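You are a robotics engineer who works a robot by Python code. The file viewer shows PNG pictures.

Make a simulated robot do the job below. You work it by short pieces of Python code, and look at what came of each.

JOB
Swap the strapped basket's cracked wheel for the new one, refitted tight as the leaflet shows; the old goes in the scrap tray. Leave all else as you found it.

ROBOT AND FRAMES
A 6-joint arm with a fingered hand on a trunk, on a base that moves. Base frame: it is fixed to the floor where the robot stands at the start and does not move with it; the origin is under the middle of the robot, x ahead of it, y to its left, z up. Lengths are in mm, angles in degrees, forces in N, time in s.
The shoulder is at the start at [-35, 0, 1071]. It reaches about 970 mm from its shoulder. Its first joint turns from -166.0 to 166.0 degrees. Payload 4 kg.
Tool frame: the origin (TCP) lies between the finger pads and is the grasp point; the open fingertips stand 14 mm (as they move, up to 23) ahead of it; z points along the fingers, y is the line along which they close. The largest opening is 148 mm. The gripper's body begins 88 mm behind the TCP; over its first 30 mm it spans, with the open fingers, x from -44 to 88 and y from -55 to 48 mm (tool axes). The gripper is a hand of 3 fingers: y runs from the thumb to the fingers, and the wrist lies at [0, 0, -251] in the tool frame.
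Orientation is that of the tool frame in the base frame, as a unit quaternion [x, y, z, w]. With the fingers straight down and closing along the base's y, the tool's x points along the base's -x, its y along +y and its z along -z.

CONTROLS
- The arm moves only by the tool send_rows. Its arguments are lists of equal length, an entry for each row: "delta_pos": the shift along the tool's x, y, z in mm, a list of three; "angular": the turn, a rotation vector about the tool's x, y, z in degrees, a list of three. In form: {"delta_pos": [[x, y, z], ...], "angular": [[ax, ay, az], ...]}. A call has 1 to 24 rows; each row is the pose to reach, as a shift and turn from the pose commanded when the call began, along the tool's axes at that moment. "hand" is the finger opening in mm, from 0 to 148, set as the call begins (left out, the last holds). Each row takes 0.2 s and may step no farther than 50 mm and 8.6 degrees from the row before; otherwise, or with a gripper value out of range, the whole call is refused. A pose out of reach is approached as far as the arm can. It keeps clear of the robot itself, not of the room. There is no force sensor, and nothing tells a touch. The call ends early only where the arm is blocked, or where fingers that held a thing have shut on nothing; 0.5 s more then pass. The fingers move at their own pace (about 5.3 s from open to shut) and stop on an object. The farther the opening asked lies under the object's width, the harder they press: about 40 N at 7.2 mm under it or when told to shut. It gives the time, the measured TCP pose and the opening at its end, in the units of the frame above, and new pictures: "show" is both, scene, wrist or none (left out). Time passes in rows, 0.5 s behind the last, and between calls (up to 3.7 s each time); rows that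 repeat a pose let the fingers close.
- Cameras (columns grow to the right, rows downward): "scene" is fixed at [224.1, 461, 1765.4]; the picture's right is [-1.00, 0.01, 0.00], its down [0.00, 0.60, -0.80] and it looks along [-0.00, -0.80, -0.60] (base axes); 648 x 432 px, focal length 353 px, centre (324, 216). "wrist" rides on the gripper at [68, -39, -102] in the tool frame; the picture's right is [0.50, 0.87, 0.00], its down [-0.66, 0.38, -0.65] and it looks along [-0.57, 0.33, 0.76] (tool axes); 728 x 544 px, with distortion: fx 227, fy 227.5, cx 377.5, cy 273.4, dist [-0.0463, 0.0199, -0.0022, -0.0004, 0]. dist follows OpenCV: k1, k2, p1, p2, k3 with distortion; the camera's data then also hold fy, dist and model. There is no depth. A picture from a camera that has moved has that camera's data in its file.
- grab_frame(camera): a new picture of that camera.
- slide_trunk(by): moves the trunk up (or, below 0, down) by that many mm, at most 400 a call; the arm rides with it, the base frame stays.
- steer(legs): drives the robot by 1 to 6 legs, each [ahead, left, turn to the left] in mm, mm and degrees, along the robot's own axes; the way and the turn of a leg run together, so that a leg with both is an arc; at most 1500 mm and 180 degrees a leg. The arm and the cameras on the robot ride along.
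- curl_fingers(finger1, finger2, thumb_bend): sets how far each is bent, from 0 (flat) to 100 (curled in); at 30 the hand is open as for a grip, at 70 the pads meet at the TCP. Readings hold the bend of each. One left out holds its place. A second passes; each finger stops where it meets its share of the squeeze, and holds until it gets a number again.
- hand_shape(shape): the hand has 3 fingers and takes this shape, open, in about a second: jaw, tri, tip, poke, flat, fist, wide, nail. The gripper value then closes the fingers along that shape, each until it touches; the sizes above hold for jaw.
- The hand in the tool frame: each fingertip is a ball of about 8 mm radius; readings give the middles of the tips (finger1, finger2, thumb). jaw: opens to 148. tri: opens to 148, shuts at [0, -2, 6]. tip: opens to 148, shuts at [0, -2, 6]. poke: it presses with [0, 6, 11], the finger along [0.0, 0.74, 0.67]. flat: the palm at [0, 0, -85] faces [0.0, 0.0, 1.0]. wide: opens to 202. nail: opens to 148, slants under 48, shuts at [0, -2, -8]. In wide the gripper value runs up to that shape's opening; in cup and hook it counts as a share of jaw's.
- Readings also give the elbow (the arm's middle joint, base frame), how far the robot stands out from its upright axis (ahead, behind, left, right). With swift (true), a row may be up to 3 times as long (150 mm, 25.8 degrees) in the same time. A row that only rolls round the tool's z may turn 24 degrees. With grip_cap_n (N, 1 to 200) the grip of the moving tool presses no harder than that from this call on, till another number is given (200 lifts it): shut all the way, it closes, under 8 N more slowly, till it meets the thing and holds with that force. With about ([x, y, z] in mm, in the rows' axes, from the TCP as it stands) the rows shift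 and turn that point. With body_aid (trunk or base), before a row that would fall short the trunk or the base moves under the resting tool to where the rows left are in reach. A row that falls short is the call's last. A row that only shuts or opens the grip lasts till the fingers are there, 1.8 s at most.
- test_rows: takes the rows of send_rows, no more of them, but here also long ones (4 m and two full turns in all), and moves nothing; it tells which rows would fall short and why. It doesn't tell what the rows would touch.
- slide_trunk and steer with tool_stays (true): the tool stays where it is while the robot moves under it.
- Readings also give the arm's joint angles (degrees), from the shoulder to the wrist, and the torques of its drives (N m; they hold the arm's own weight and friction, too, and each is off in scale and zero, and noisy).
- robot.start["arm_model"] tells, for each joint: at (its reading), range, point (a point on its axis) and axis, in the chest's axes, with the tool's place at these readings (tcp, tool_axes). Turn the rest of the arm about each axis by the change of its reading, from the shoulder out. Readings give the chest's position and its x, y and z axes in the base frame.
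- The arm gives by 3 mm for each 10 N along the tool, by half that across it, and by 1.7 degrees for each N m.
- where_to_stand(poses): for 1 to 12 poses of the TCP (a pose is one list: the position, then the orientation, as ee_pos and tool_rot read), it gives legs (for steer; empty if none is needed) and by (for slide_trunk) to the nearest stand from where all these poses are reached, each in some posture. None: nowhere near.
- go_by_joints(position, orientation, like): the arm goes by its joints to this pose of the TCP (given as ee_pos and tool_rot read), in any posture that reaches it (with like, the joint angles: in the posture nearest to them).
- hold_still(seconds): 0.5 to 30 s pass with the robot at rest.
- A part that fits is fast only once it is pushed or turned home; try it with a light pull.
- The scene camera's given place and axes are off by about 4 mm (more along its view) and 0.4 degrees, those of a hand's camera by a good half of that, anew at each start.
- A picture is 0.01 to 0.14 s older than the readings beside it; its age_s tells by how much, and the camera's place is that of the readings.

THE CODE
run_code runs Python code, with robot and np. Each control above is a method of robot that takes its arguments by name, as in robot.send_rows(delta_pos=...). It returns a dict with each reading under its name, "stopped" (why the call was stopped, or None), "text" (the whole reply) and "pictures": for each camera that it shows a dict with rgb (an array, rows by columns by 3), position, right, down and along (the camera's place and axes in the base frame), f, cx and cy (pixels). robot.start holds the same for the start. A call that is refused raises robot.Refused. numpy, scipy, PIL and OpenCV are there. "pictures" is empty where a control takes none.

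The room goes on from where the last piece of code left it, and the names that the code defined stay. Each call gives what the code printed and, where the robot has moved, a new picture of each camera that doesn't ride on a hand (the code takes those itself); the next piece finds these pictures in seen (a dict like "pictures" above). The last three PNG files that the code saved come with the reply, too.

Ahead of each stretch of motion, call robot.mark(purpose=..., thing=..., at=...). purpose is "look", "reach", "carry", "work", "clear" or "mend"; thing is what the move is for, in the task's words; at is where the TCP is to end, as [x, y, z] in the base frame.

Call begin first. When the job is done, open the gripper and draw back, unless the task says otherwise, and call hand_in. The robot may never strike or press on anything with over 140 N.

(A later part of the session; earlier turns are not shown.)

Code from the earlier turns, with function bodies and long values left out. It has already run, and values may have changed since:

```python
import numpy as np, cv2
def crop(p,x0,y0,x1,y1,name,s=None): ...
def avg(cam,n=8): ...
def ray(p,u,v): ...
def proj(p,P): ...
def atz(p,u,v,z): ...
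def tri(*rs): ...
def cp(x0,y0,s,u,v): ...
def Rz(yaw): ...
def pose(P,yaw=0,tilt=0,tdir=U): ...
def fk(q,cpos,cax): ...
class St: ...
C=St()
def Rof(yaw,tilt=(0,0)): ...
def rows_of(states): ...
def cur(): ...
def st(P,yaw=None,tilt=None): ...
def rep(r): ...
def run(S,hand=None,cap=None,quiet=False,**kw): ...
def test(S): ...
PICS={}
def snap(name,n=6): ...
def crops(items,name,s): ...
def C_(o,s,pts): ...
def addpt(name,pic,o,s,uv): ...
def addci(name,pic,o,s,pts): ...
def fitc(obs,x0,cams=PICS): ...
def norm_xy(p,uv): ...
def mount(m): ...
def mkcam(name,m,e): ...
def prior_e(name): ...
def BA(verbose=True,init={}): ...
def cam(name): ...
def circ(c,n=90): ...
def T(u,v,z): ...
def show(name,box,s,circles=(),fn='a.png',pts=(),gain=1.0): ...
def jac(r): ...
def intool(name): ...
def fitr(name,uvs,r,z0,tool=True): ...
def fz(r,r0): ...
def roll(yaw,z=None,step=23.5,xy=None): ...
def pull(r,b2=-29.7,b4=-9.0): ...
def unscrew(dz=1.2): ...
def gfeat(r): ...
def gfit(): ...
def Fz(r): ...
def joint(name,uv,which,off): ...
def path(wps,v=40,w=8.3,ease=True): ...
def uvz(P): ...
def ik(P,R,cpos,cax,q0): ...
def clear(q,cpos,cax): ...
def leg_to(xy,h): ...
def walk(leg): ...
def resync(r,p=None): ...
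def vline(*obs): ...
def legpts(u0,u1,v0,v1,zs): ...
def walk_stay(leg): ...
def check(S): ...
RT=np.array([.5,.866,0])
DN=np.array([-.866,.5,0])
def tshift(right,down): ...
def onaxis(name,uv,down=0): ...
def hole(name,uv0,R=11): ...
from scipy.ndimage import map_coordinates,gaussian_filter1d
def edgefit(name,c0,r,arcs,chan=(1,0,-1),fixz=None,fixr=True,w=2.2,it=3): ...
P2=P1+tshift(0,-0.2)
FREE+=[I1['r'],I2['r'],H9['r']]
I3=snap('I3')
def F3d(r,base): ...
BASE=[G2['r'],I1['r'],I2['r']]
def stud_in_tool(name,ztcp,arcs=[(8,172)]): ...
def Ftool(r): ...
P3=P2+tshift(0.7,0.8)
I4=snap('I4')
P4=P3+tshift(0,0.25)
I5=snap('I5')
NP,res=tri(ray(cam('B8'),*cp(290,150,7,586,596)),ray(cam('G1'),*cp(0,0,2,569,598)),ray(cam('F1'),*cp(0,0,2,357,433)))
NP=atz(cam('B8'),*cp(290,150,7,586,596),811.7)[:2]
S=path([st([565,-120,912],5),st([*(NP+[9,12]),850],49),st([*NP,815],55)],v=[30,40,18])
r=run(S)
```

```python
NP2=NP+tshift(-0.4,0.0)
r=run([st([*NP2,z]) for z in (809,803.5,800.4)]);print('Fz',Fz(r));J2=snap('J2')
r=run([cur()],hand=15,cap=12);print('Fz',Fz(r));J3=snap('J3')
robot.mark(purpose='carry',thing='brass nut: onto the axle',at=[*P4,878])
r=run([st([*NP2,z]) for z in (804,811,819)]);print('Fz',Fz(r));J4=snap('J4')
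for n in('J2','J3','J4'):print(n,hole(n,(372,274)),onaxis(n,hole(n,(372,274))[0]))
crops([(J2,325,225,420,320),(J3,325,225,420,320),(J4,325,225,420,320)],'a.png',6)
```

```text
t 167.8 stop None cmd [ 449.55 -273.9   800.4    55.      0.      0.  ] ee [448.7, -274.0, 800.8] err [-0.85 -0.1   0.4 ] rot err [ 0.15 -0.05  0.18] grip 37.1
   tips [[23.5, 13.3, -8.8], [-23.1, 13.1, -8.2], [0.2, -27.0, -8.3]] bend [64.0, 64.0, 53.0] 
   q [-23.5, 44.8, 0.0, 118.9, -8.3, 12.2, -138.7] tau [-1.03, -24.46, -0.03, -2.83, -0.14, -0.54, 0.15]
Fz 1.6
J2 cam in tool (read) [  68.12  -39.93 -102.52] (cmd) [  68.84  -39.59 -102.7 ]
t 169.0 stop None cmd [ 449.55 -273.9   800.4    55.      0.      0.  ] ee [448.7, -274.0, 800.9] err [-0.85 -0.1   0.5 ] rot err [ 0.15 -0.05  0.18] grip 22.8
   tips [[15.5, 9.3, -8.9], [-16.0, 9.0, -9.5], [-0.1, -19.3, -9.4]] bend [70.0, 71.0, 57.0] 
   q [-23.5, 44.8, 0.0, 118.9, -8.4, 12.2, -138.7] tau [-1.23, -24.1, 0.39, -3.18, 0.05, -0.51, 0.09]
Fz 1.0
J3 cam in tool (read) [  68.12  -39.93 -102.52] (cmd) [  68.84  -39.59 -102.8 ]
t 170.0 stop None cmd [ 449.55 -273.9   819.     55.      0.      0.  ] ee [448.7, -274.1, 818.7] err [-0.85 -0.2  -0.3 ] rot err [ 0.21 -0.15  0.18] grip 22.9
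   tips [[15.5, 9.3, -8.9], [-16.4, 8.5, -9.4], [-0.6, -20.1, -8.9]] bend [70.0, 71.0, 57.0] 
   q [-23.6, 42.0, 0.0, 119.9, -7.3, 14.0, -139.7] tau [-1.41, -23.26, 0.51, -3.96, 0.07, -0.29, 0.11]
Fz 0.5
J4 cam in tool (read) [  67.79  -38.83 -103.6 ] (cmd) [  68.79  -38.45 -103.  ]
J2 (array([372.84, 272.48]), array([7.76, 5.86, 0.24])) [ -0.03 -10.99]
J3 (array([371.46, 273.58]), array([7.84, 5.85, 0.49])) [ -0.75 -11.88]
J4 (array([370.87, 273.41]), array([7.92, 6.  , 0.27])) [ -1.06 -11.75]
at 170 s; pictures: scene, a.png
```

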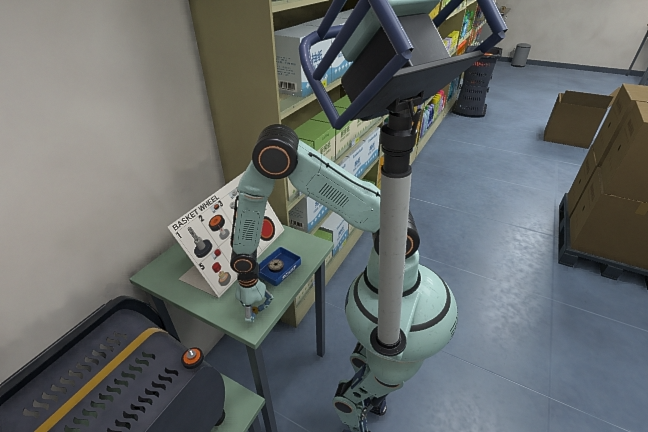

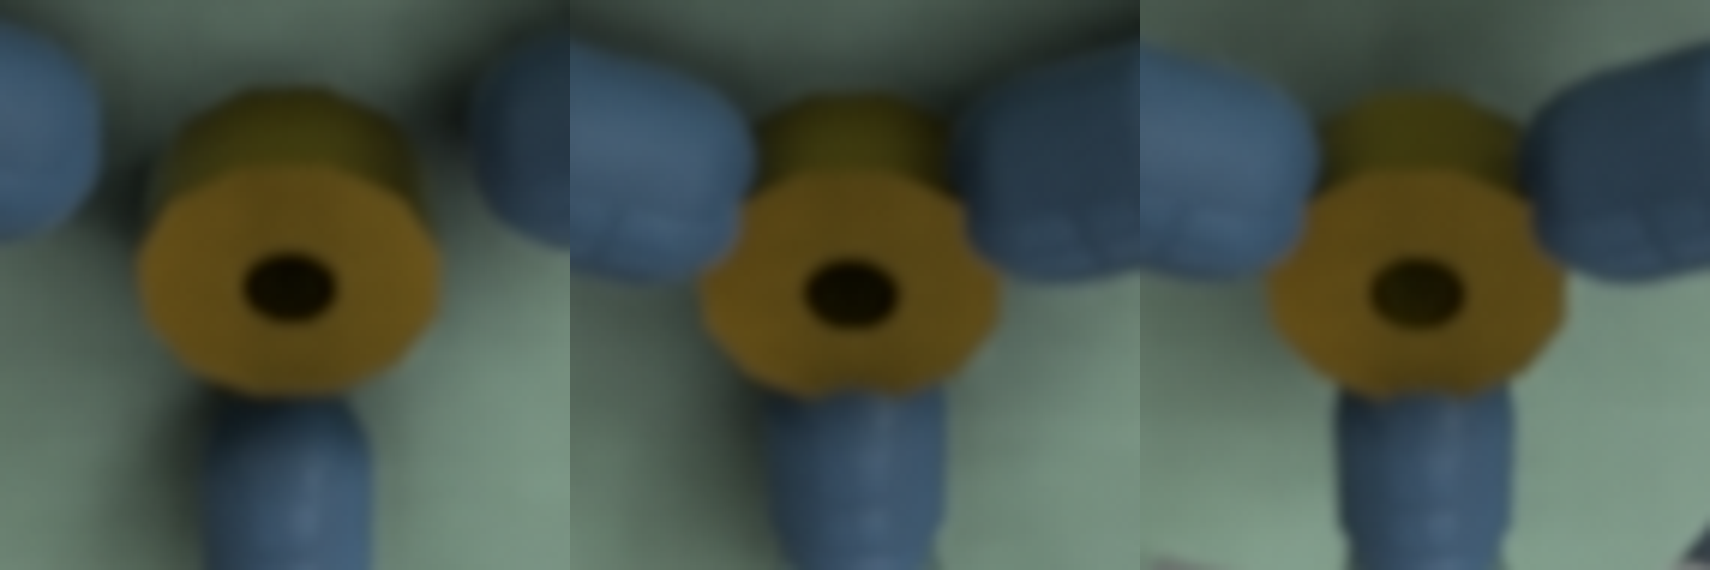

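```python
RD=np.array([RT,DN]).T
print('I6 stud',atz(intool('I6'),*cp(310,170,8,506,666),8.0)@RD)
STUD=P4+Rof(-5).apply(RT*-0.5+DN*0.4)[:2];print(STUD)
Q0=STUD-Rof(97).apply(RT*-1.05+DN*0.1)[:2];print(Q0)
S=path([st([*(NP2+[4,6]),852],58),st([478,-236,906],68),st([574,-108,918],92),st([*Q0,911],97),st([*Q0,903.5],97)],v=[18,32,36,14,6]);print(len(S),test(S))
r=run(S);K1=snap('K1');print('Fz',Fz(r),Ftool(r),onaxis('K1',hole('K1',(372,274))[0]),stud_in_tool('K1',903.5));BASE.append(r)
show('K1',(310,175,440,305),9,[np.r_[STUD,871.2,22.2],np.r_[STUD,881.2,12.7]],gain=1.4)
```

```text
I6 stud [-0.31  0.83]
[589.22 -87.38]
[588.45 -88.1 ]
14 every row is in reach
fingertips at the last pose, as now bent (base frame): [[582.0, -105.0, 912.0], [579.0, -73.0, 912.0], [609.0, -86.0, 913.0]]
t 173.0 stop None cmd [588.45 -88.1  903.5   97.     0.     0.  ] ee [589.5, -87.7, 903.9] err [1.05 0.4  0.4 ] rot err [ 0.18 -0.31  0.13] grip 22.8
   tips [[15.5, 9.3, -8.9], [-16.4, 8.5, -9.4], [-0.6, -20.1, -8.9]] bend [70.0, 70.0, 56.0] 
   q [-42.9, 47.3, 0.0, 84.5, -4.4, 44.8, -166.4] tau [-1.9, -29.37, 0.19, -7.36, 0.0, -0.61, 0.15]
K1 cam in tool (read) [  68.45  -39.76 -101.34] (cmd) [  68.34  -40.43 -101.8 ]
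K1 hub [ 0.32 -0.16 32.3  22.21  0.04] [ 0.32 -0.2  32.22 22.2   0.04]
Fz 0.9 [ 0.7 -0.1 -0.2] [ -1.27 -11.74] [ 0.32 -0.16]
a.png K1 (310, 175, 440, 305) 9
at 173 s; pictures: scene, a.png
```

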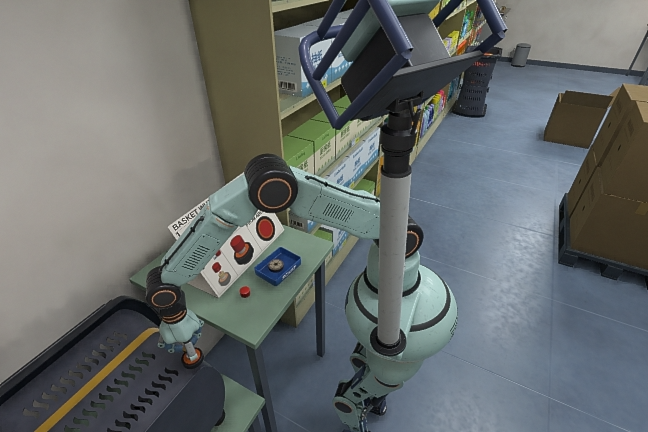

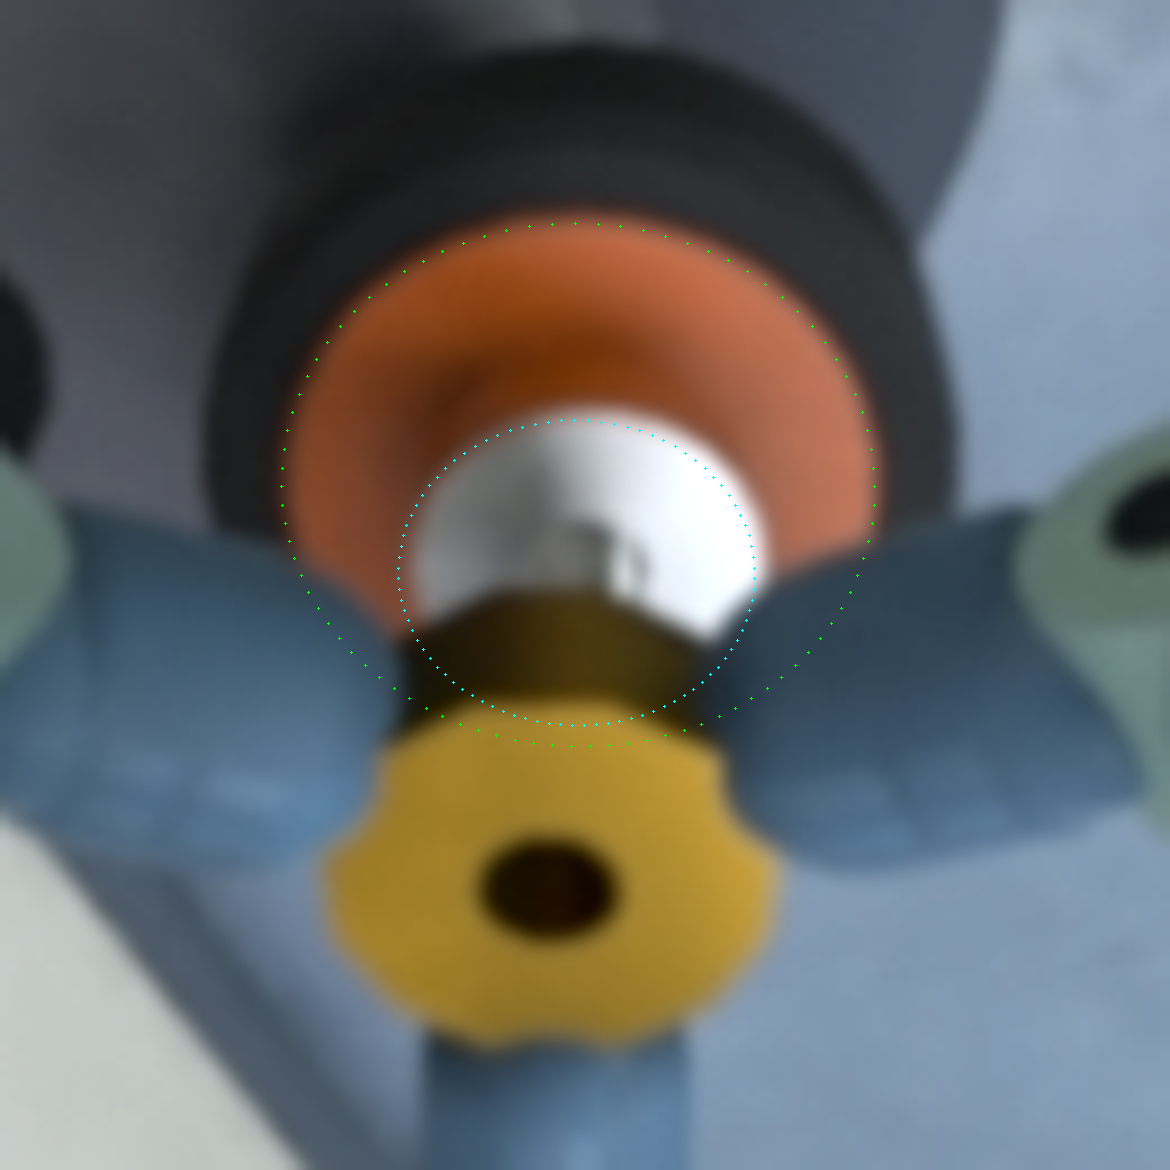

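```python
Q1=Q0+tshift(1.7,0.6)
r=run([st([*Q1,903]),st([*Q1,902.6])]);K2=snap('K2');hb=stud_in_tool('K2',902.6);print('target hub -1.55,-0.8; have',hb)
Q2=Q1+tshift(*(hb-[-1.55,-0.8]));print(Q2)
r=run([st([*Q2,z]) for z in (902,901,899.8,898.6,897.6)]);K3=snap('K3');print('Fz',Fz(r),Ftool(r),stud_in_tool('K3',897.6))
crops([(K2,330,215,415,305),(K3,330,215,415,305)],'a.png',10)
```

```text
t 173.8 stop None cmd [586.73 -88.64 902.6   97.     0.     0.  ] ee [587.8, -88.7, 900.9] err [ 1.07 -0.06 -1.7 ] rot err [ 0.18 -0.31  0.13] grip 23.0
   tips [[15.5, 9.3, -8.9], [-16.6, 7.9, -7.8], [-0.6, -20.1, -8.9]] bend [70.0, 70.0, 56.0] 
   q [-42.9, 47.2, 0.0, 85.1, -4.4, 44.3, -166.2] tau [-1.85, -28.79, 0.09, -7.7, -0.08, -0.57, 0.18]
K2 cam in tool (read) [  67.24  -39.02 -103.04] (cmd) [  67.59  -39.63 -101.4 ]
K2 hub [-1.43 -1.   31.4  22.34  0.03] [-1.41 -1.49 30.55 22.2   0.03]
target hub -1.55,-0.8; have [-1.43 -1.  ]
[586.75 -88.87]
t 175.1 stop None cmd [586.75 -88.87 897.6   97.     0.     0.  ] ee [588.0, -87.9, 898.5] err [1.25 0.97 0.9 ] rot err [ 0.18 -0.31  0.13] grip 23.0
   tips [[16.5, 8.5, -8.6], [-15.7, 7.8, -9.4], [-0.6, -20.1, -8.9]] bend [70.0, 70.0, 56.0] 
   q [-42.8, 47.5, 0.0, 85.1, -4.4, 43.9, -166.3] tau [-1.87, -27.36, 0.33, -7.05, -0.15, -0.34, 0.2]
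K3 cam in tool (read) [  68.28  -38.49 -103.35] (cmd) [  67.63  -39.4  -104.3 ]
K3 hub [-1.74 -1.42 26.4  21.98  0.04] [-1.77 -0.64 27.69 22.2   0.04]
Fz -2.0 [-0.6  0.3  2.1] [-1.74 -1.42]
at 175 s; pictures: scene, a.png
```

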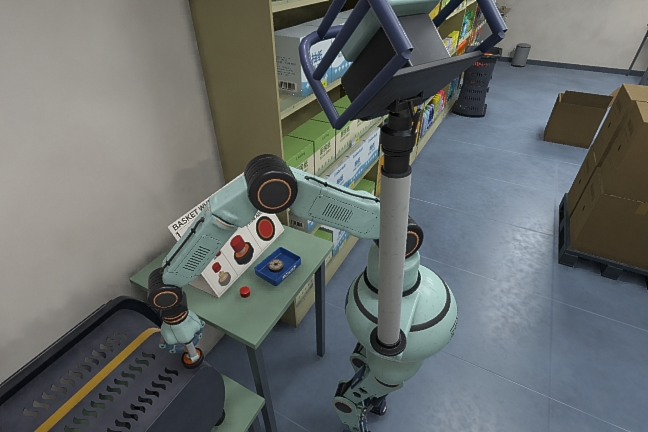

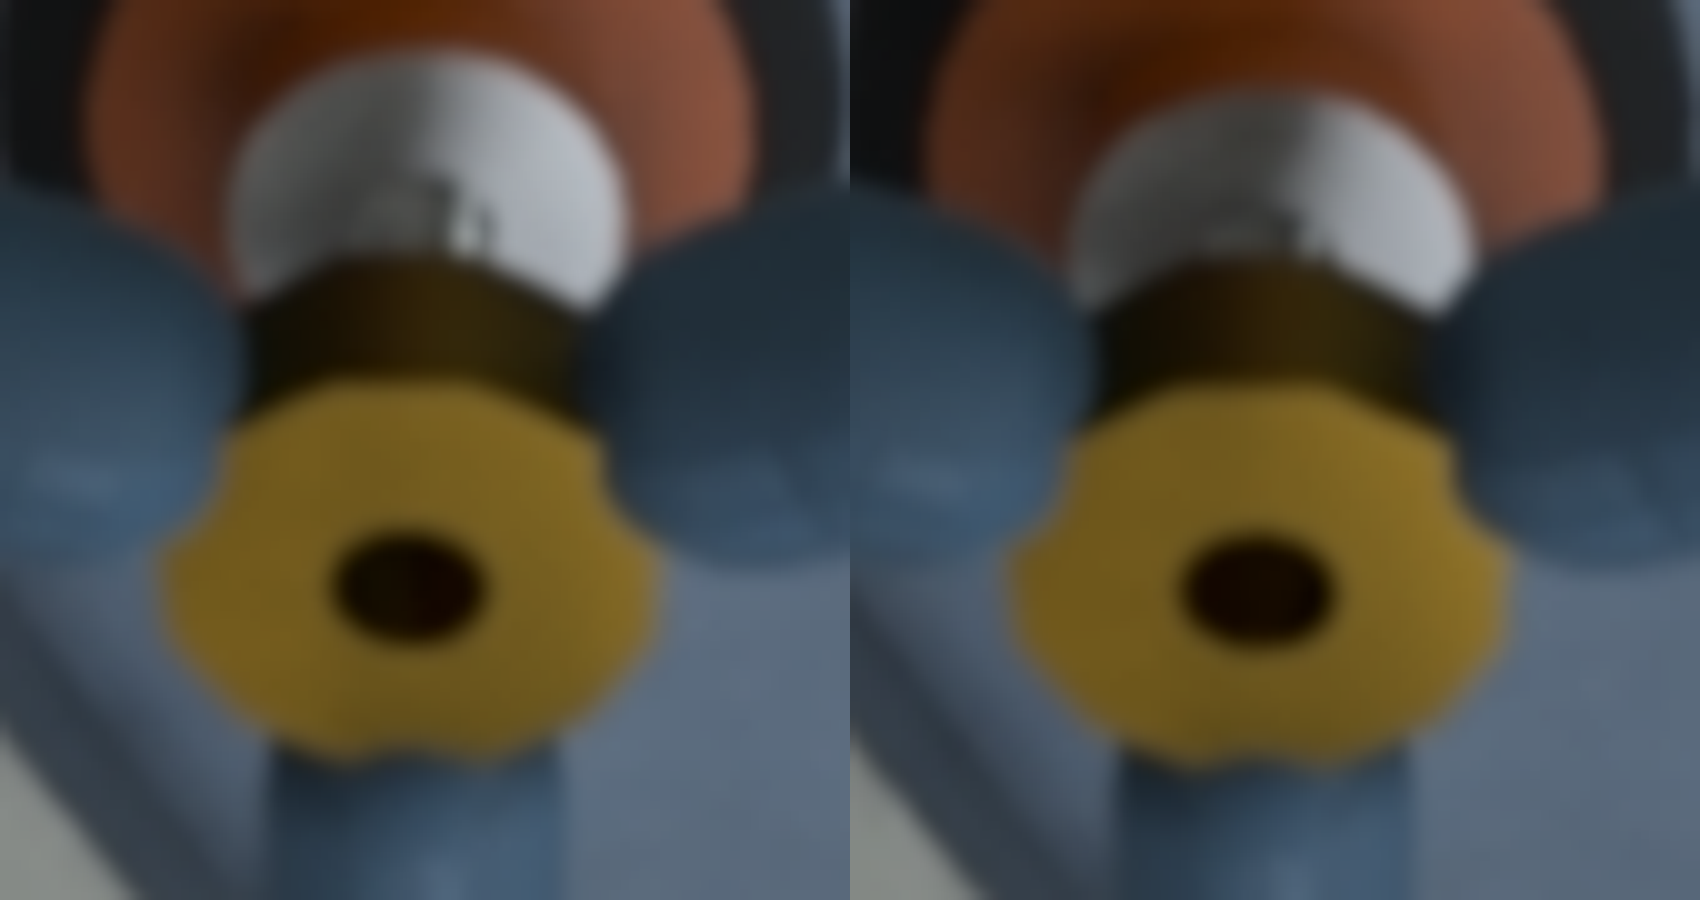

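```python
Q3=Q2+tshift(-0.55,0.2)
r=run([st([*Q3,z]) for z in (898.0,897.4,896.6)]);K4=snap('K4');print('Fz',Fz(r),Ftool(r),stud_in_tool('K4',896.6))
crops([(K3,330,215,415,305),(K4,330,215,415,305)],'a.png',10)
```

```text
t 175.9 stop None cmd [587.07 -88.38 896.6   97.     0.     0.  ] ee [587.7, -88.3, 897.7] err [0.63 0.08 1.1 ] rot err [ 0.18 -0.31  0.13] grip 23.0
   tips [[16.5, 8.5, -8.6], [-16.1, 8.6, -8.2], [-0.6, -20.1, -8.9]] bend [70.0, 70.0, 56.0] 
   q [-42.8, 47.7, 0.0, 85.1, -4.4, 43.8, -166.3] tau [-2.1, -28.44, 0.21, -7.48, -0.15, -0.5, 0.17]
K4 cam in tool (read) [  67.2   -39.52 -102.64] (cmd) [  67.36  -39.72 -103.8 ]
K4 hub [-1.67 -1.38 25.4  22.05  0.04] [-1.69 -0.83 26.29 22.2   0.04]
Fz -0.2 [0.  0.5 0.7] [-1.67 -1.38]
at 176 s; pictures: scene, a.png
```

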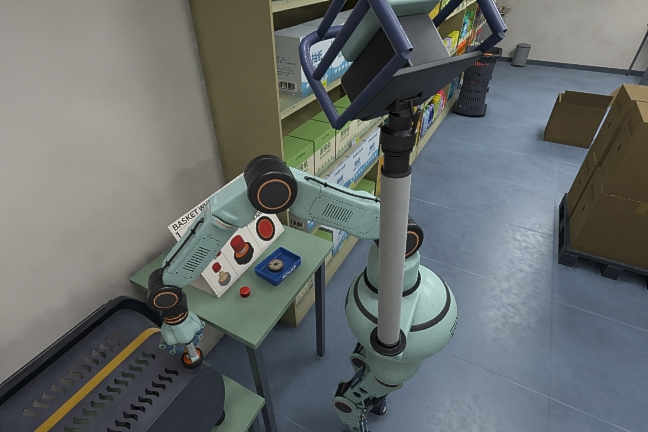

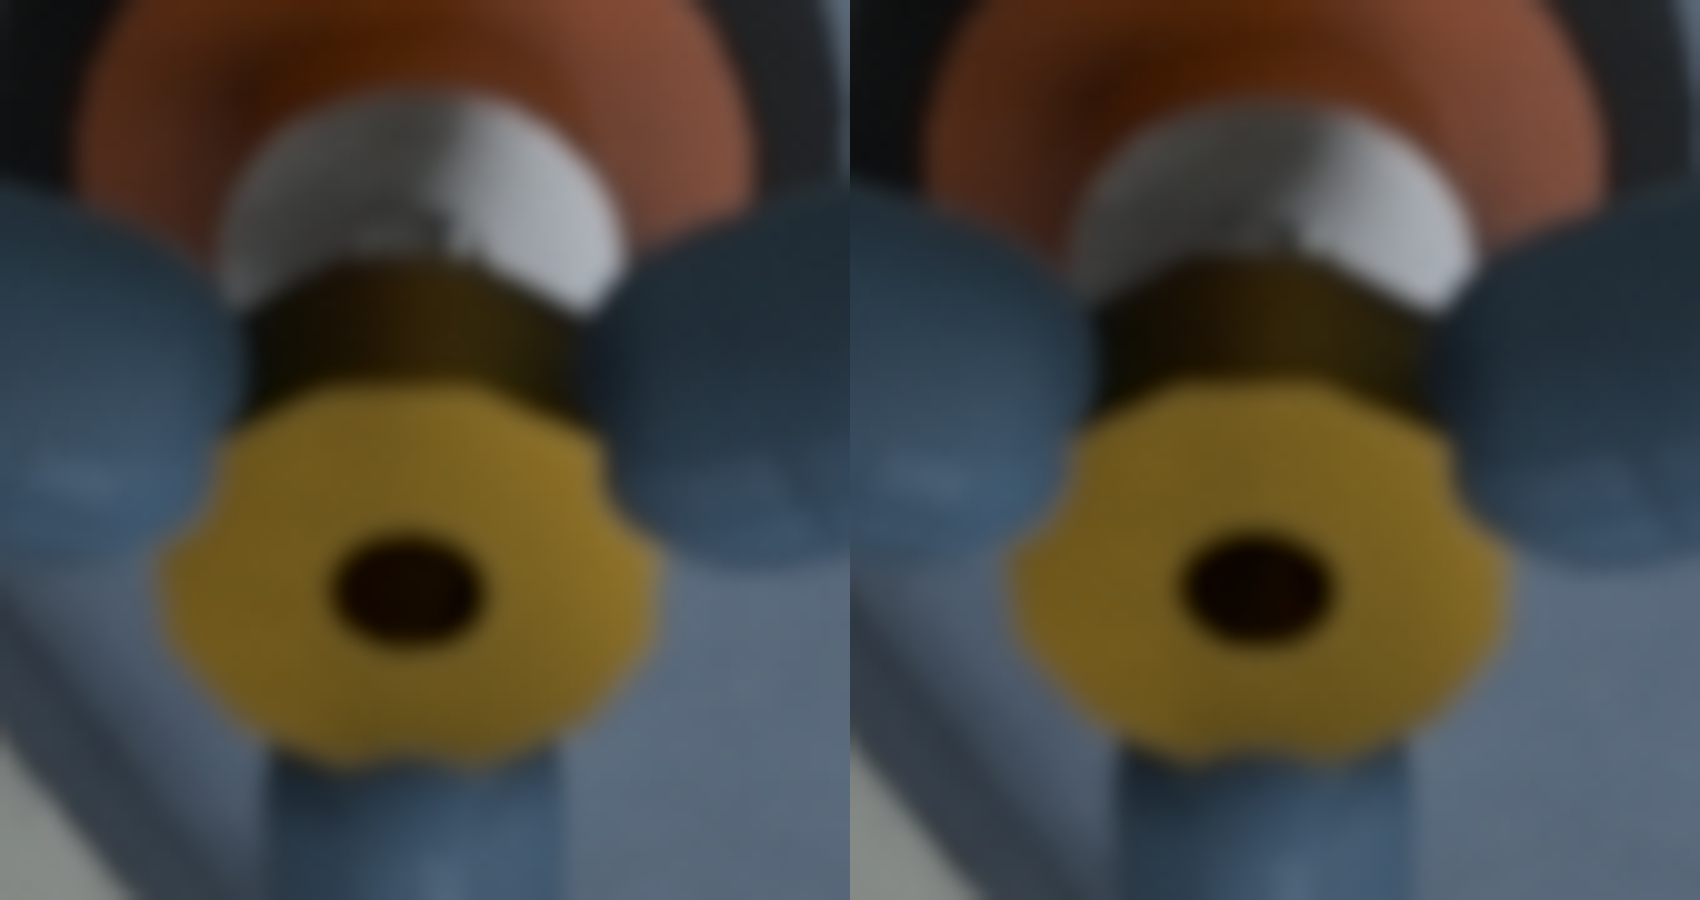

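```python
r=run([st([*Q3,z]) for z in (895.5,893.5)]);print('Fz',Fz(r),Ftool(r))
if Fz(r)>-3:
    r=run([st([*Q3,z]) for z in (891,888,885.5,884)]);print('Fz',Fz(r),Ftool(r))
K5=snap('K5');print(stud_in_tool('K5',C.P[2],[(25,155)]))
crops([(PICS['U4'],330,215,415,305),(K5,330,225,415,315)],'a.png',10)
```

```text
t 176.6 stop None cmd [587.07 -88.38 893.5   97.     0.     0.  ] ee [587.6, -88.2, 893.6] err [0.53 0.18 0.1 ] rot err [ 0.18 -0.31  0.13] grip 23.0
   tips [[16.5, 8.5, -8.6], [-16.1, 8.6, -8.2], [-0.6, -20.1, -8.9]] bend [70.0, 70.0, 56.0] 
   q [-42.9, 48.0, 0.0, 85.1, -4.5, 43.4, -166.2] tau [-1.81, -28.94, -0.11, -6.96, -0.09, -0.33, 0.18]
Fz 0.1 [-0.6  0.1 -0. ]
t 177.9 stop None cmd [587.07 -88.38 884.    97.     0.     0.  ] ee [588.5, -87.2, 884.2] err [1.43 1.18 0.2 ] rot err [ 0.18 -0.31  0.06] grip 23.1
   tips [[16.5, 8.5, -8.6], [-15.7, 8.6, -8.6], [-0.6, -20.1, -8.9]] bend [70.0, 71.0, 56.0] 
   q [-42.8, 49.1, 0.0, 84.8, -4.5, 42.6, -166.1] tau [-1.61, -27.27, 0.31, -5.7, -0.25, -0.44, 0.12]
Fz -3.3 [-0.5  0.9  3.6]
K5 cam in tool (read) [  68.39  -38.25 -102.65] (cmd) [  67.61  -39.28 -102.9 ]
K5 hub [-1.24 -1.41 12.8  22.11  0.03] [-1.25 -1.09 13.27 22.2   0.03]
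[-1.24 -1.41]
at 178 s; pictures: scene, a.png
```

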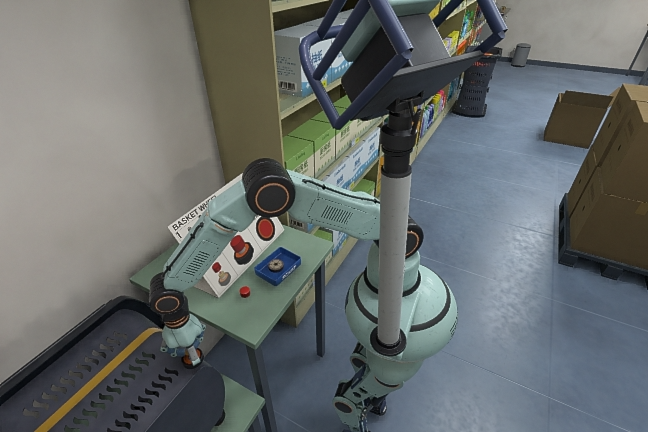

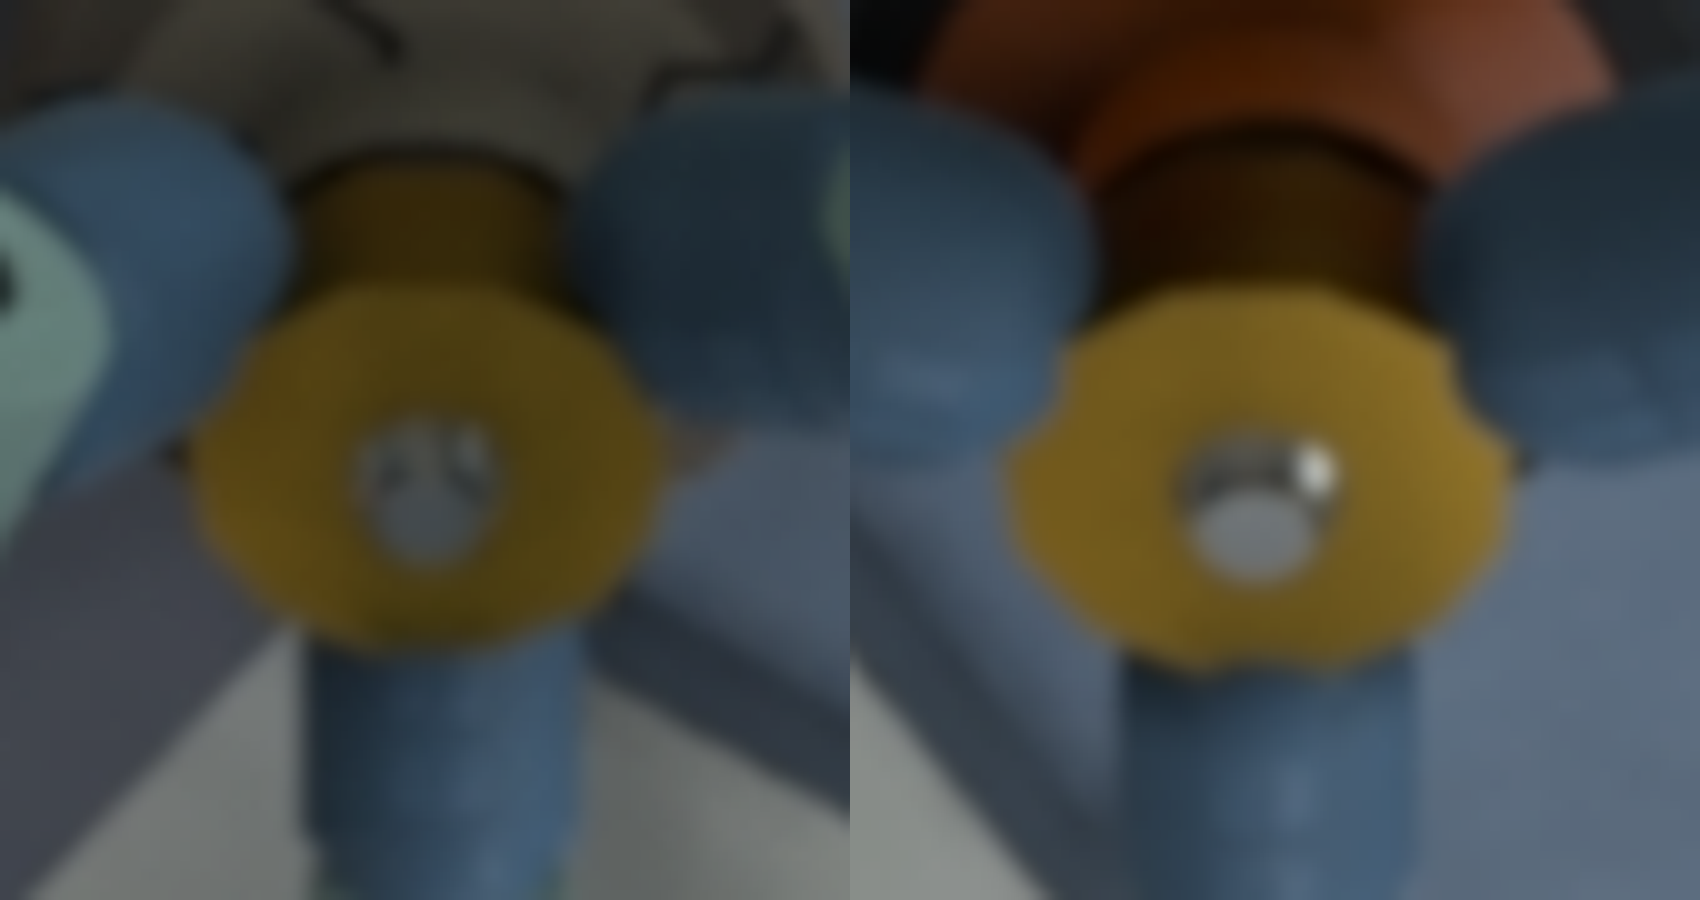

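```python
robot.mark(purpose='work',thing='brass nut: screw it down',at=[*Q3,880])
off=RT*-1.25+DN*-0.2
SC=Q3+tshift(-1.25-0.3,-0.2+0.4);print('stud (cmd frame)',SC,STUD)
S=roll(-233,882.7)
for i,s in enumerate(S):
    f=min(1,(i+1)/8);s[:2]=(1-f)*(Q3+Rof(97).apply(off)[:2])+f*(SC*0.6+STUD*0.4)-Rof(s[3]).apply(off)[:2]
try: r=run(S)
except robot.Refused as e: print(e); r=run(S,swift=True)
L1=snap('L1');print('Fz',Fz(r),Ftool(r),stud_in_tool('L1',C.P[2],[(25,155)]))
crops([(K5,330,225,415,315),(L1,330,225,415,315)],'a.png',10)
```

```text
stud (cmd frame) [588.19 -87.29] [589.22 -87.38]
t 181.7 stop None cmd [ 587.93  -88.4   882.7  -233.      0.      0.  ] ee [588.4, -87.3, 883.3] err [0.47 1.1  0.6 ] rot err [ 0.21 -0.1  -0.08] grip 23.0
   tips [[16.5, 8.5, -8.6], [-15.7, 8.6, -8.6], [-0.6, -20.1, -8.9]] bend [71.0, 71.0, 56.0] 
   q [-42.7, 49.2, 0.0, 84.8, -4.4, 42.6, 163.8] tau [-1.83, -29.36, 0.28, -6.86, -0.1, -0.58, 0.19]
L1 cam in tool (read) [  69.59  -38.13 -102.89] (cmd) [  69.23  -38.7  -103.5 ]
L1 hub [-1.17 -1.24 11.5  22.24  0.04] [-1.16 -1.39 11.28 22.2   0.04]
Fz 0.4 [0.  0.4 0.2] [-1.17 -1.24]
at 182 s; pictures: scene, a.png
```

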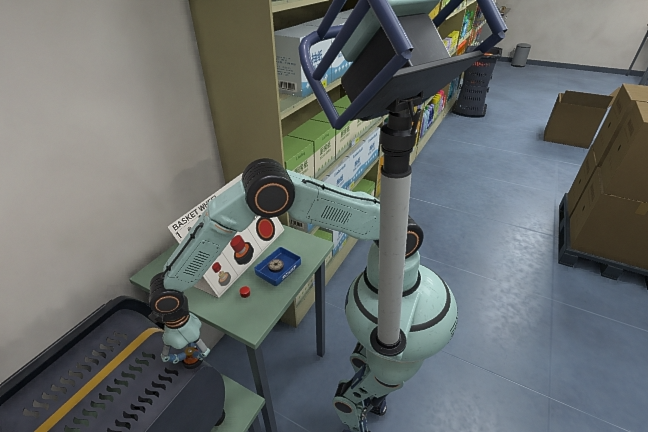

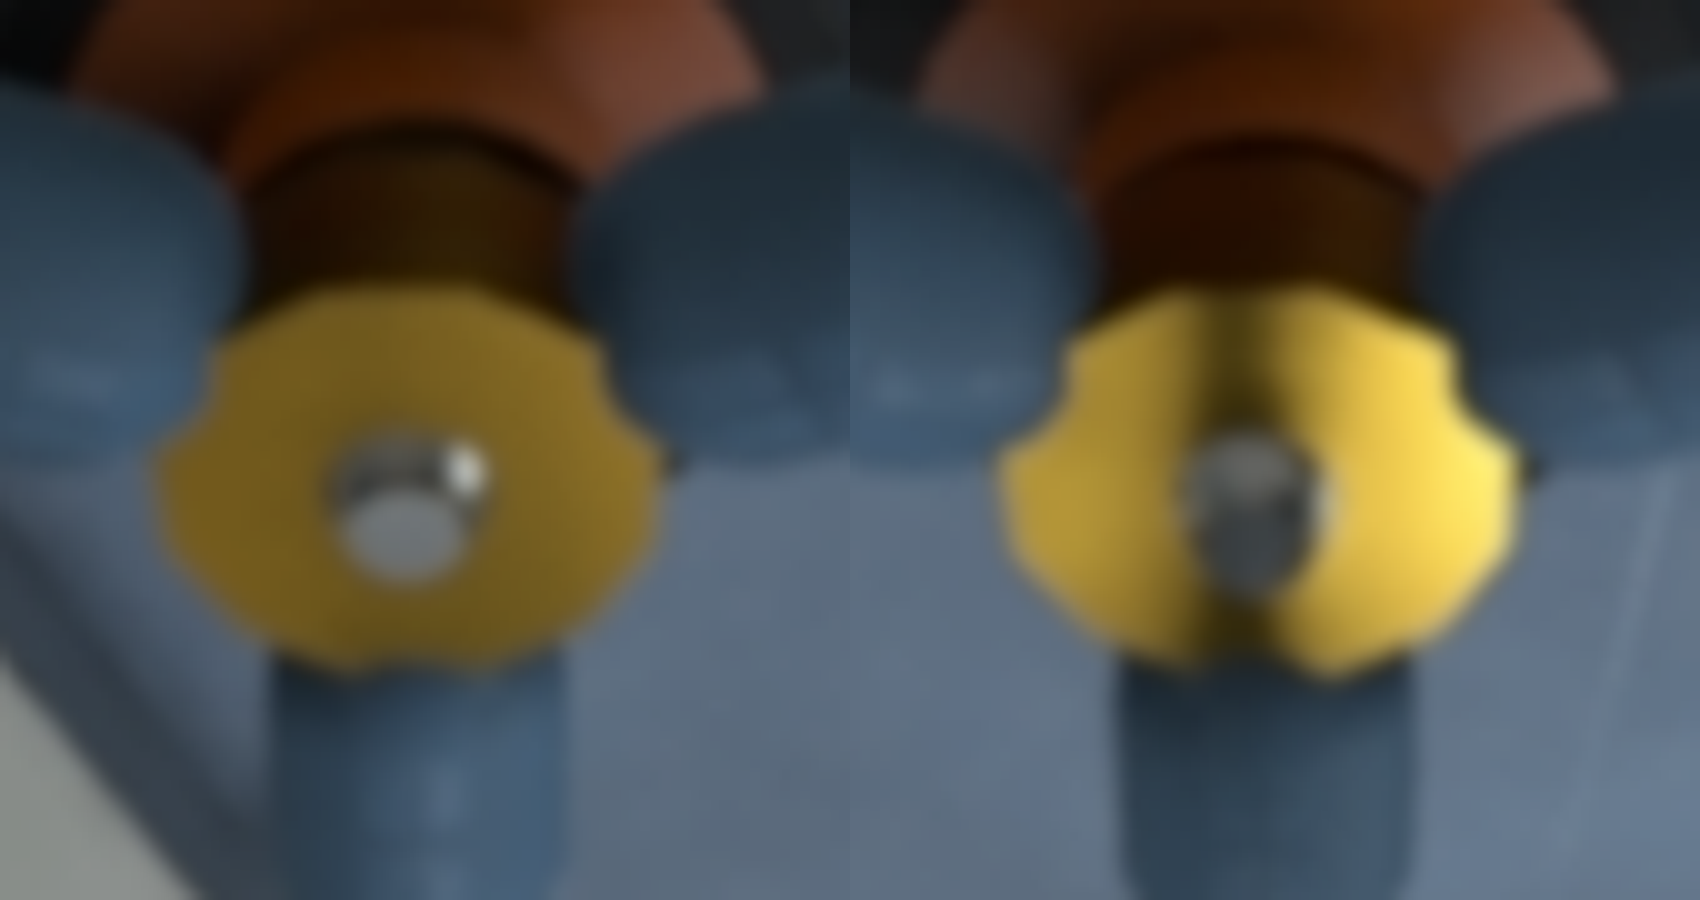

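```python
SC=np.array([588.6,-87.3]);C.nz=882.7;TI=[L1]
def screw(deg=330,dz=1.15,cap=14):
    run([cur()],hand=35,quiet=True)
    r1=run(roll(97,C.nz,xy=SC),quiet=True)
    r2=run([cur()],hand=15,cap=cap,quiet=True)
    r=run(roll(97-deg,C.nz-dz*deg/330-0.8),quiet=True);C.nz-=dz*deg/330
    n='T%d'%(len(TI)+1);p=avg('wrist',6);p['cmd']=cur();p['r']=r;PICS[n]=p;TI.append(p)
    print(n,'open',r1['grip_width'],Ftool(r1),'grip',r2['grip_width'],Ftool(r2),'end',r['grip_width'],Ftool(r),'z',C.P[2],r['joint torques'],r['fingertips'])
    stud_in_tool(n,C.P[2],[(35,145)]);return r
for i in range(2): r=screw()
crops([(p,335,225,410,315) for p in TI],'a.png',8)
```

```text
T2 open 35.4 [ 0.4 -0.1 -0.7] grip 22.9 [ 2.   3.  -1.8] end 22.9 [ 4.5 -0.1  2.5] z 880.7500000000001 [-3.7, -28.52, 0.35, -7.6, 0.55, -1.25, 0.12] [[15.8, 9.3, -8.5], [-15.1, 8.7, -9.5], [-0.7, -18.9, -10.0]]
T2 hub [-0.55 -0.77  9.55 22.2   0.03] [-0.55 -0.78  9.54 22.2   0.03]
T3 open 34.8 [ 0.2  0.3 -0.3] grip 23.0 [ 0.4  2.1 -3.7] end 22.4 [ 3.8 -0.7 -0.4] z 879.6000000000001 [-4.07, -30.05, 0.29, -7.73, 0.49, -1.03, 0.08] [[15.9, 8.0, -9.1], [-16.3, 9.1, -9.4], [-0.3, -19.5, -9.3]]
T3 hub [-0.95 -0.13  8.4  22.16  0.04] [-0.95  0.01  8.59 22.2   0.04]
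at 201 s; pictures: scene, a.png
```

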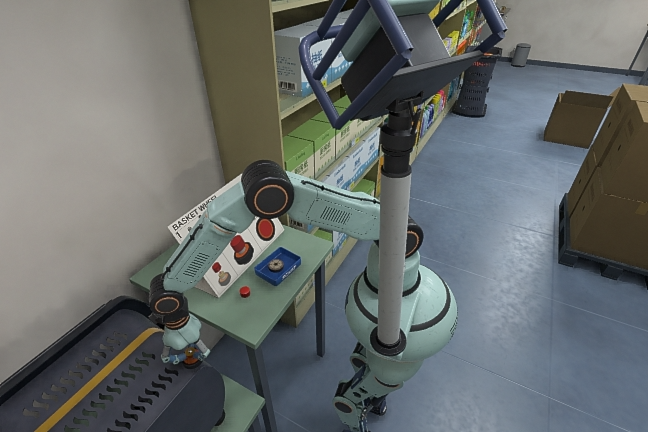

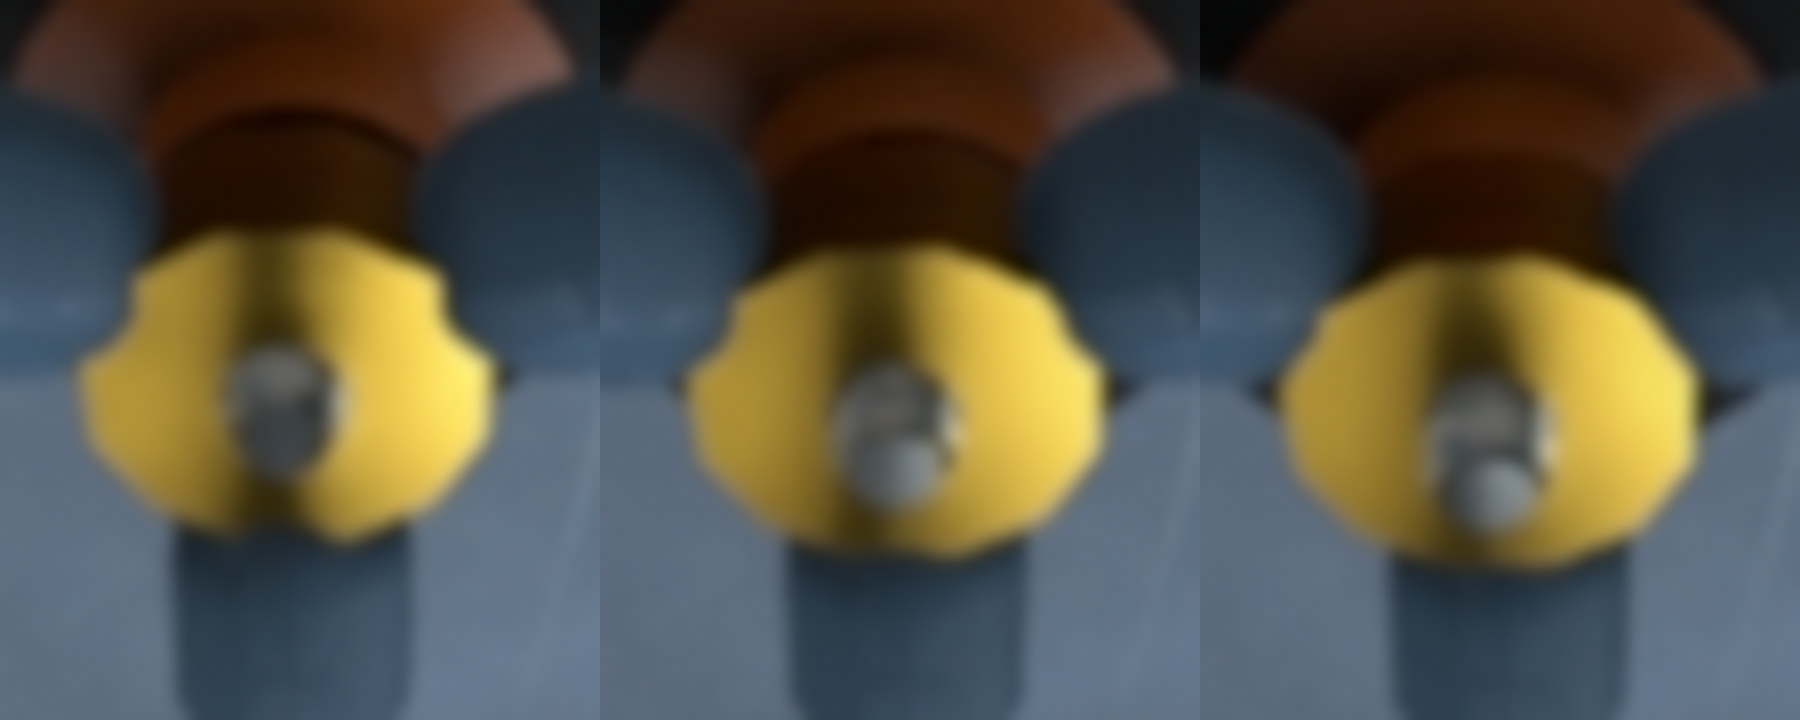

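```python
def prof(name,u,v0,v1):
    a=PICS[name]['rgb'];v=np.arange(v0,v1,.1)
    y=np.array([map_coordinates(a[...,c],[v,np.full_like(v,u)],order=1) for c in range(3)]);return v,y
def protr(name,z0):
    e=edgefit(name,[0,0,z0],13.3,[(62,120),(190,235),(305,350)],chan=(.5,.5,-1),fixz=z0,w=2.5)
    c=RT*e[0]+DN*e[1]+[0,0,z0];u,v=proj(intool(name),c)[0]
    vv,y=prof(name,u-.2,v+2,v+17.5);s=(y[0]-y[2])/(y[0]+y[2]);g=gaussian_filter1d(s,5,order=1);g=np.clip(g-.5*g.max(),0,None);ve=(g@vv)/g.sum()
    return e,round(z0-onaxis(name,(u,ve),e[1]+3.0)[1],2)
for n,z in dict(B2=-1,B3=-2.4,B5=-2,U2=-1,U3=-1,U4=-1.5,K5=-11.7,L1=-11.7,T2=-13,T3=-13.6).items(): print(n,protr(n,z))
```

```text
B2 (array([-0.27,  1.3 , -1.  , 13.23,  0.14]), np.float64(8.84))
B3 (array([ 0.37,  0.78, -2.4 , 13.26,  0.18]), np.float64(8.71))
B5 (array([ 0.21,  0.76, -2.  , 13.35,  0.26]), np.float64(7.72))
U2 (array([-0.09,  0.34, -1.  , 13.31,  0.22]), np.float64(6.9))
U3 (array([-0.03,  0.98, -1.  , 13.39,  0.22]), np.float64(5.6))
U4 (array([-0.46,  0.72, -1.5 , 13.31,  0.21]), np.float64(4.39))
K5 (array([ -1.36,   0.29, -11.7 ,  13.5 ,   0.12]), np.float64(4.14))
L1 (array([ -1.29,   0.55, -11.7 ,  13.64,   0.13]), np.float64(5.16))
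T2 (array([ -0.6 ,   0.83, -13.  ,  13.63,   0.13]), np.float64(6.16))
T3 (array([ -0.98,   1.18, -13.6 ,  13.61,   0.15]), np.float64(7.22))
at 201 s; pictures: none, as the robot has not moved
```

```python
off=RT*-1.0+DN*-0.1
def oroll(yaw,z=None,step=23.5):
    S=roll(yaw,z,step);c0=C.P[:2]+Rof(C.yaw).apply(off)[:2]
    for i,s in enumerate(S):
        f=(i+1)/len(S);s[:2]=(1-f)*c0+f*SC-Rof(s[3]).apply(off)[:2]
    return S
C.nz=880.8
run([cur()],hand=35,quiet=True)
run(oroll(97,C.nz),quiet=True)
r=run([cur()],hand=15,cap=14,quiet=True);print(r['grip_width'],Ftool(r))
r=run(oroll(-233,C.nz-1.7));T4=snap('T4');print(Ftool(r),protr('T4',-13))
crops([(p,335,225,410,315) for p in (TI[-1],T4)],'a.png',10)
```

```text
22.6 [ 2.4  0.1 -2.3]
t 210.0 stop None cmd [ 588.12  -88.18  879.1  -233.      0.      0.  ] ee [586.9, -89.1, 878.1] err [-1.22 -0.92 -1.  ] rot err [ 0.31  0.1  -0.13] grip 21.3
   tips [[16.2, 8.3, -7.6], [-14.2, 8.2, -9.1], [0.2, -20.2, -8.7]] bend [71.0, 71.0, 56.0] 
   q [-42.6, 49.7, 0.0, 84.5, -4.2, 42.6, 163.5] tau [-2.68, -29.98, 0.22, -9.95, 0.34, -1.73, 0.14]
T4 cam in tool (read) [  69.47  -40.04 -102.9 ] (cmd) [  70.11  -38.18 -101.6 ]
[4.9 2.3 0.3] (array([ -1.57,  -0.12, -13.  ,  13.53,   0.14]), np.float64(7.35))
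at 210 s; pictures: scene, a.png
```

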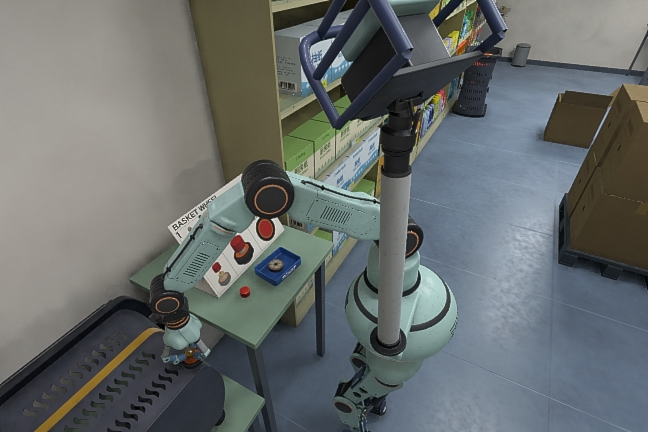

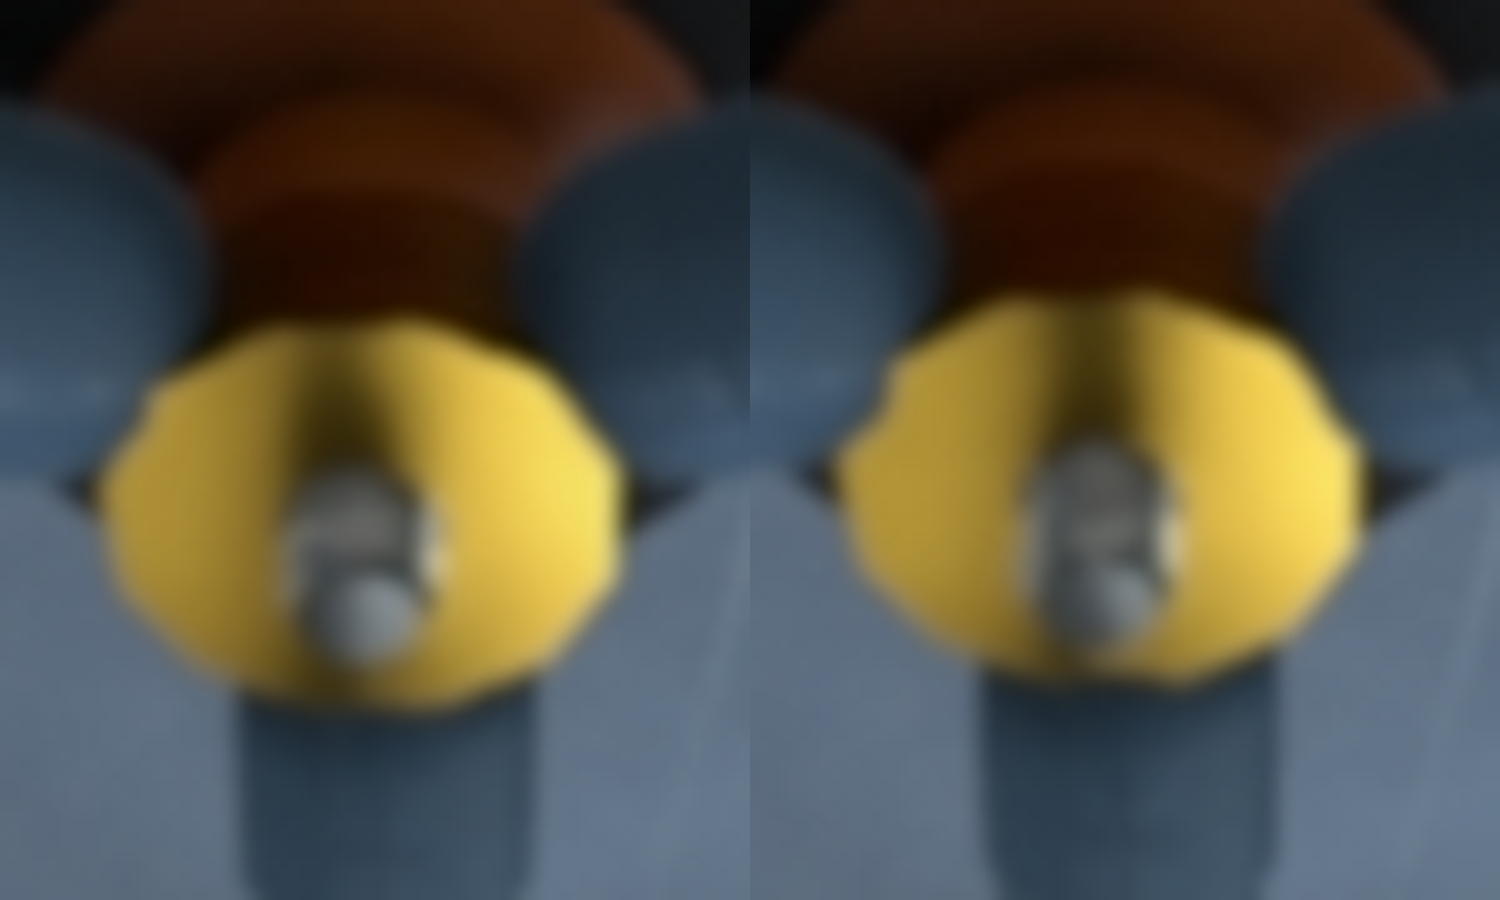

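```python
run([cur()],hand=35,quiet=True)
run(oroll(67,879.6),quiet=True)
r=run([cur()],hand=10,cap=45);print(Ftool(r));T5=snap('T5')
r=run(oroll(7,879.0,step=20),quiet=True);print(C.yaw,r['joint torques'],Ftool(r),r['fingertips'])
while abs(r['joint torques'][6]-0.16)<0.17 and C.yaw>-220:
    s=cur();s[3]-=15;s[2]-=0.05;s[:2]=SC-Rof(s[3]).apply(off)[:2]
    r=run([s],quiet=True);print(C.yaw,r['joint torques'],Ftool(r),r['fingertips'],r['grip_width'])
T6=snap('T6');rep(r)
crops([(p,330,225,415,320) for p in (T5,T6)],'a.png',10)
```

```text
t 216.3 stop None cmd [587.6  -87.32 879.6   67.     0.     0.  ] ee [589.5, -87.3, 876.9] err [ 1.9   0.02 -2.7 ] rot err [ 0.1   0.06 -0.  ] grip 22.1
   tips [[15.6, 9.3, -9.7], [-14.6, 8.8, -10.0], [-0.1, -18.7, -9.5]] bend [71.0, 71.0, 57.0] 
   q [-42.7, 49.8, 0.0, 84.3, -4.5, 42.7, -136.4] tau [-3.12, -36.61, 0.35, -10.4, 0.12, 0.1, 0.19]
[ -2.4  -0.5 -14.6]
T5 cam in tool (read) [  69.5   -39.05 -103.34] (cmd) [  68.85  -40.96 -100.5 ]
7.0 [-4.8, -36.33, 0.19, -10.76, 0.89, 0.09, 0.32] [ -5.6   0.6 -14.8] [[15.1, 8.1, -10.1], [-14.6, 8.8, -10.0], [-0.1, -18.7, -9.5]]
-8.0 [-4.27, -36.29, 0.07, -10.92, 0.8, -0.11, 0.15] [ -4.7   1.2 -14.2] [[15.1, 8.1, -10.1], [-14.6, 8.8, -10.0], [-0.1, -18.7, -9.5]] 21.1
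-23.0 [-4.58, -36.96, 0.05, -11.76, 0.81, -0.74, 0.2] [ -4.9  -0.  -13.9] [[15.1, 8.1, -10.1], [-14.6, 8.8, -10.0], [-0.1, -18.7, -9.5]] 21.1
-38.0 [-4.27, -37.88, 0.19, -11.33, 0.68, -0.99, 0.31] [ -4.5   0.2 -14. ] [[15.1, 8.1, -10.1], [-14.6, 8.8, -10.0], [-0.1, -18.7, -9.5]] 21.1
-53.0 [-4.25, -37.43, 0.01, -12.43, 0.68, -0.8, 0.28] [ -3.9   1.8 -14.8] [[15.1, 8.1, -10.1], [-14.6, 8.8, -10.0], [-0.1, -18.7, -9.5]] 21.1
-68.0 [-3.27, -38.34, 0.09, -11.43, 0.42, -0.84, 0.44] [ -2.5   1.4 -15. ] [[16.0, 7.7, -9.8], [-14.6, 8.8, -10.0], [-0.1, -18.7, -9.5]] 21.0
T6 cam in tool (read) [  66.66  -40.67 -102.66] (cmd) [  65.98  -40.31 -100.45]
t 220.5 stop None cmd [589.29 -86.57 878.75 -68.     0.     0.  ] ee [589.7, -87.0, 876.4] err [ 0.41 -0.43 -2.35] rot err [-0.13  0.22  0.27] grip 21.0
   tips [[16.0, 7.7, -9.8], [-14.6, 8.8, -10.0], [-0.1, -18.7, -9.5]] bend [71.0, 71.0, 57.0] 
   q [-42.8, 50.0, 0.0, 84.1, -4.8, 42.8, -1.1] tau [-3.27, -38.34, 0.09, -11.43, 0.42, -0.84, 0.44]
at 221 s; pictures: scene, a.png
```

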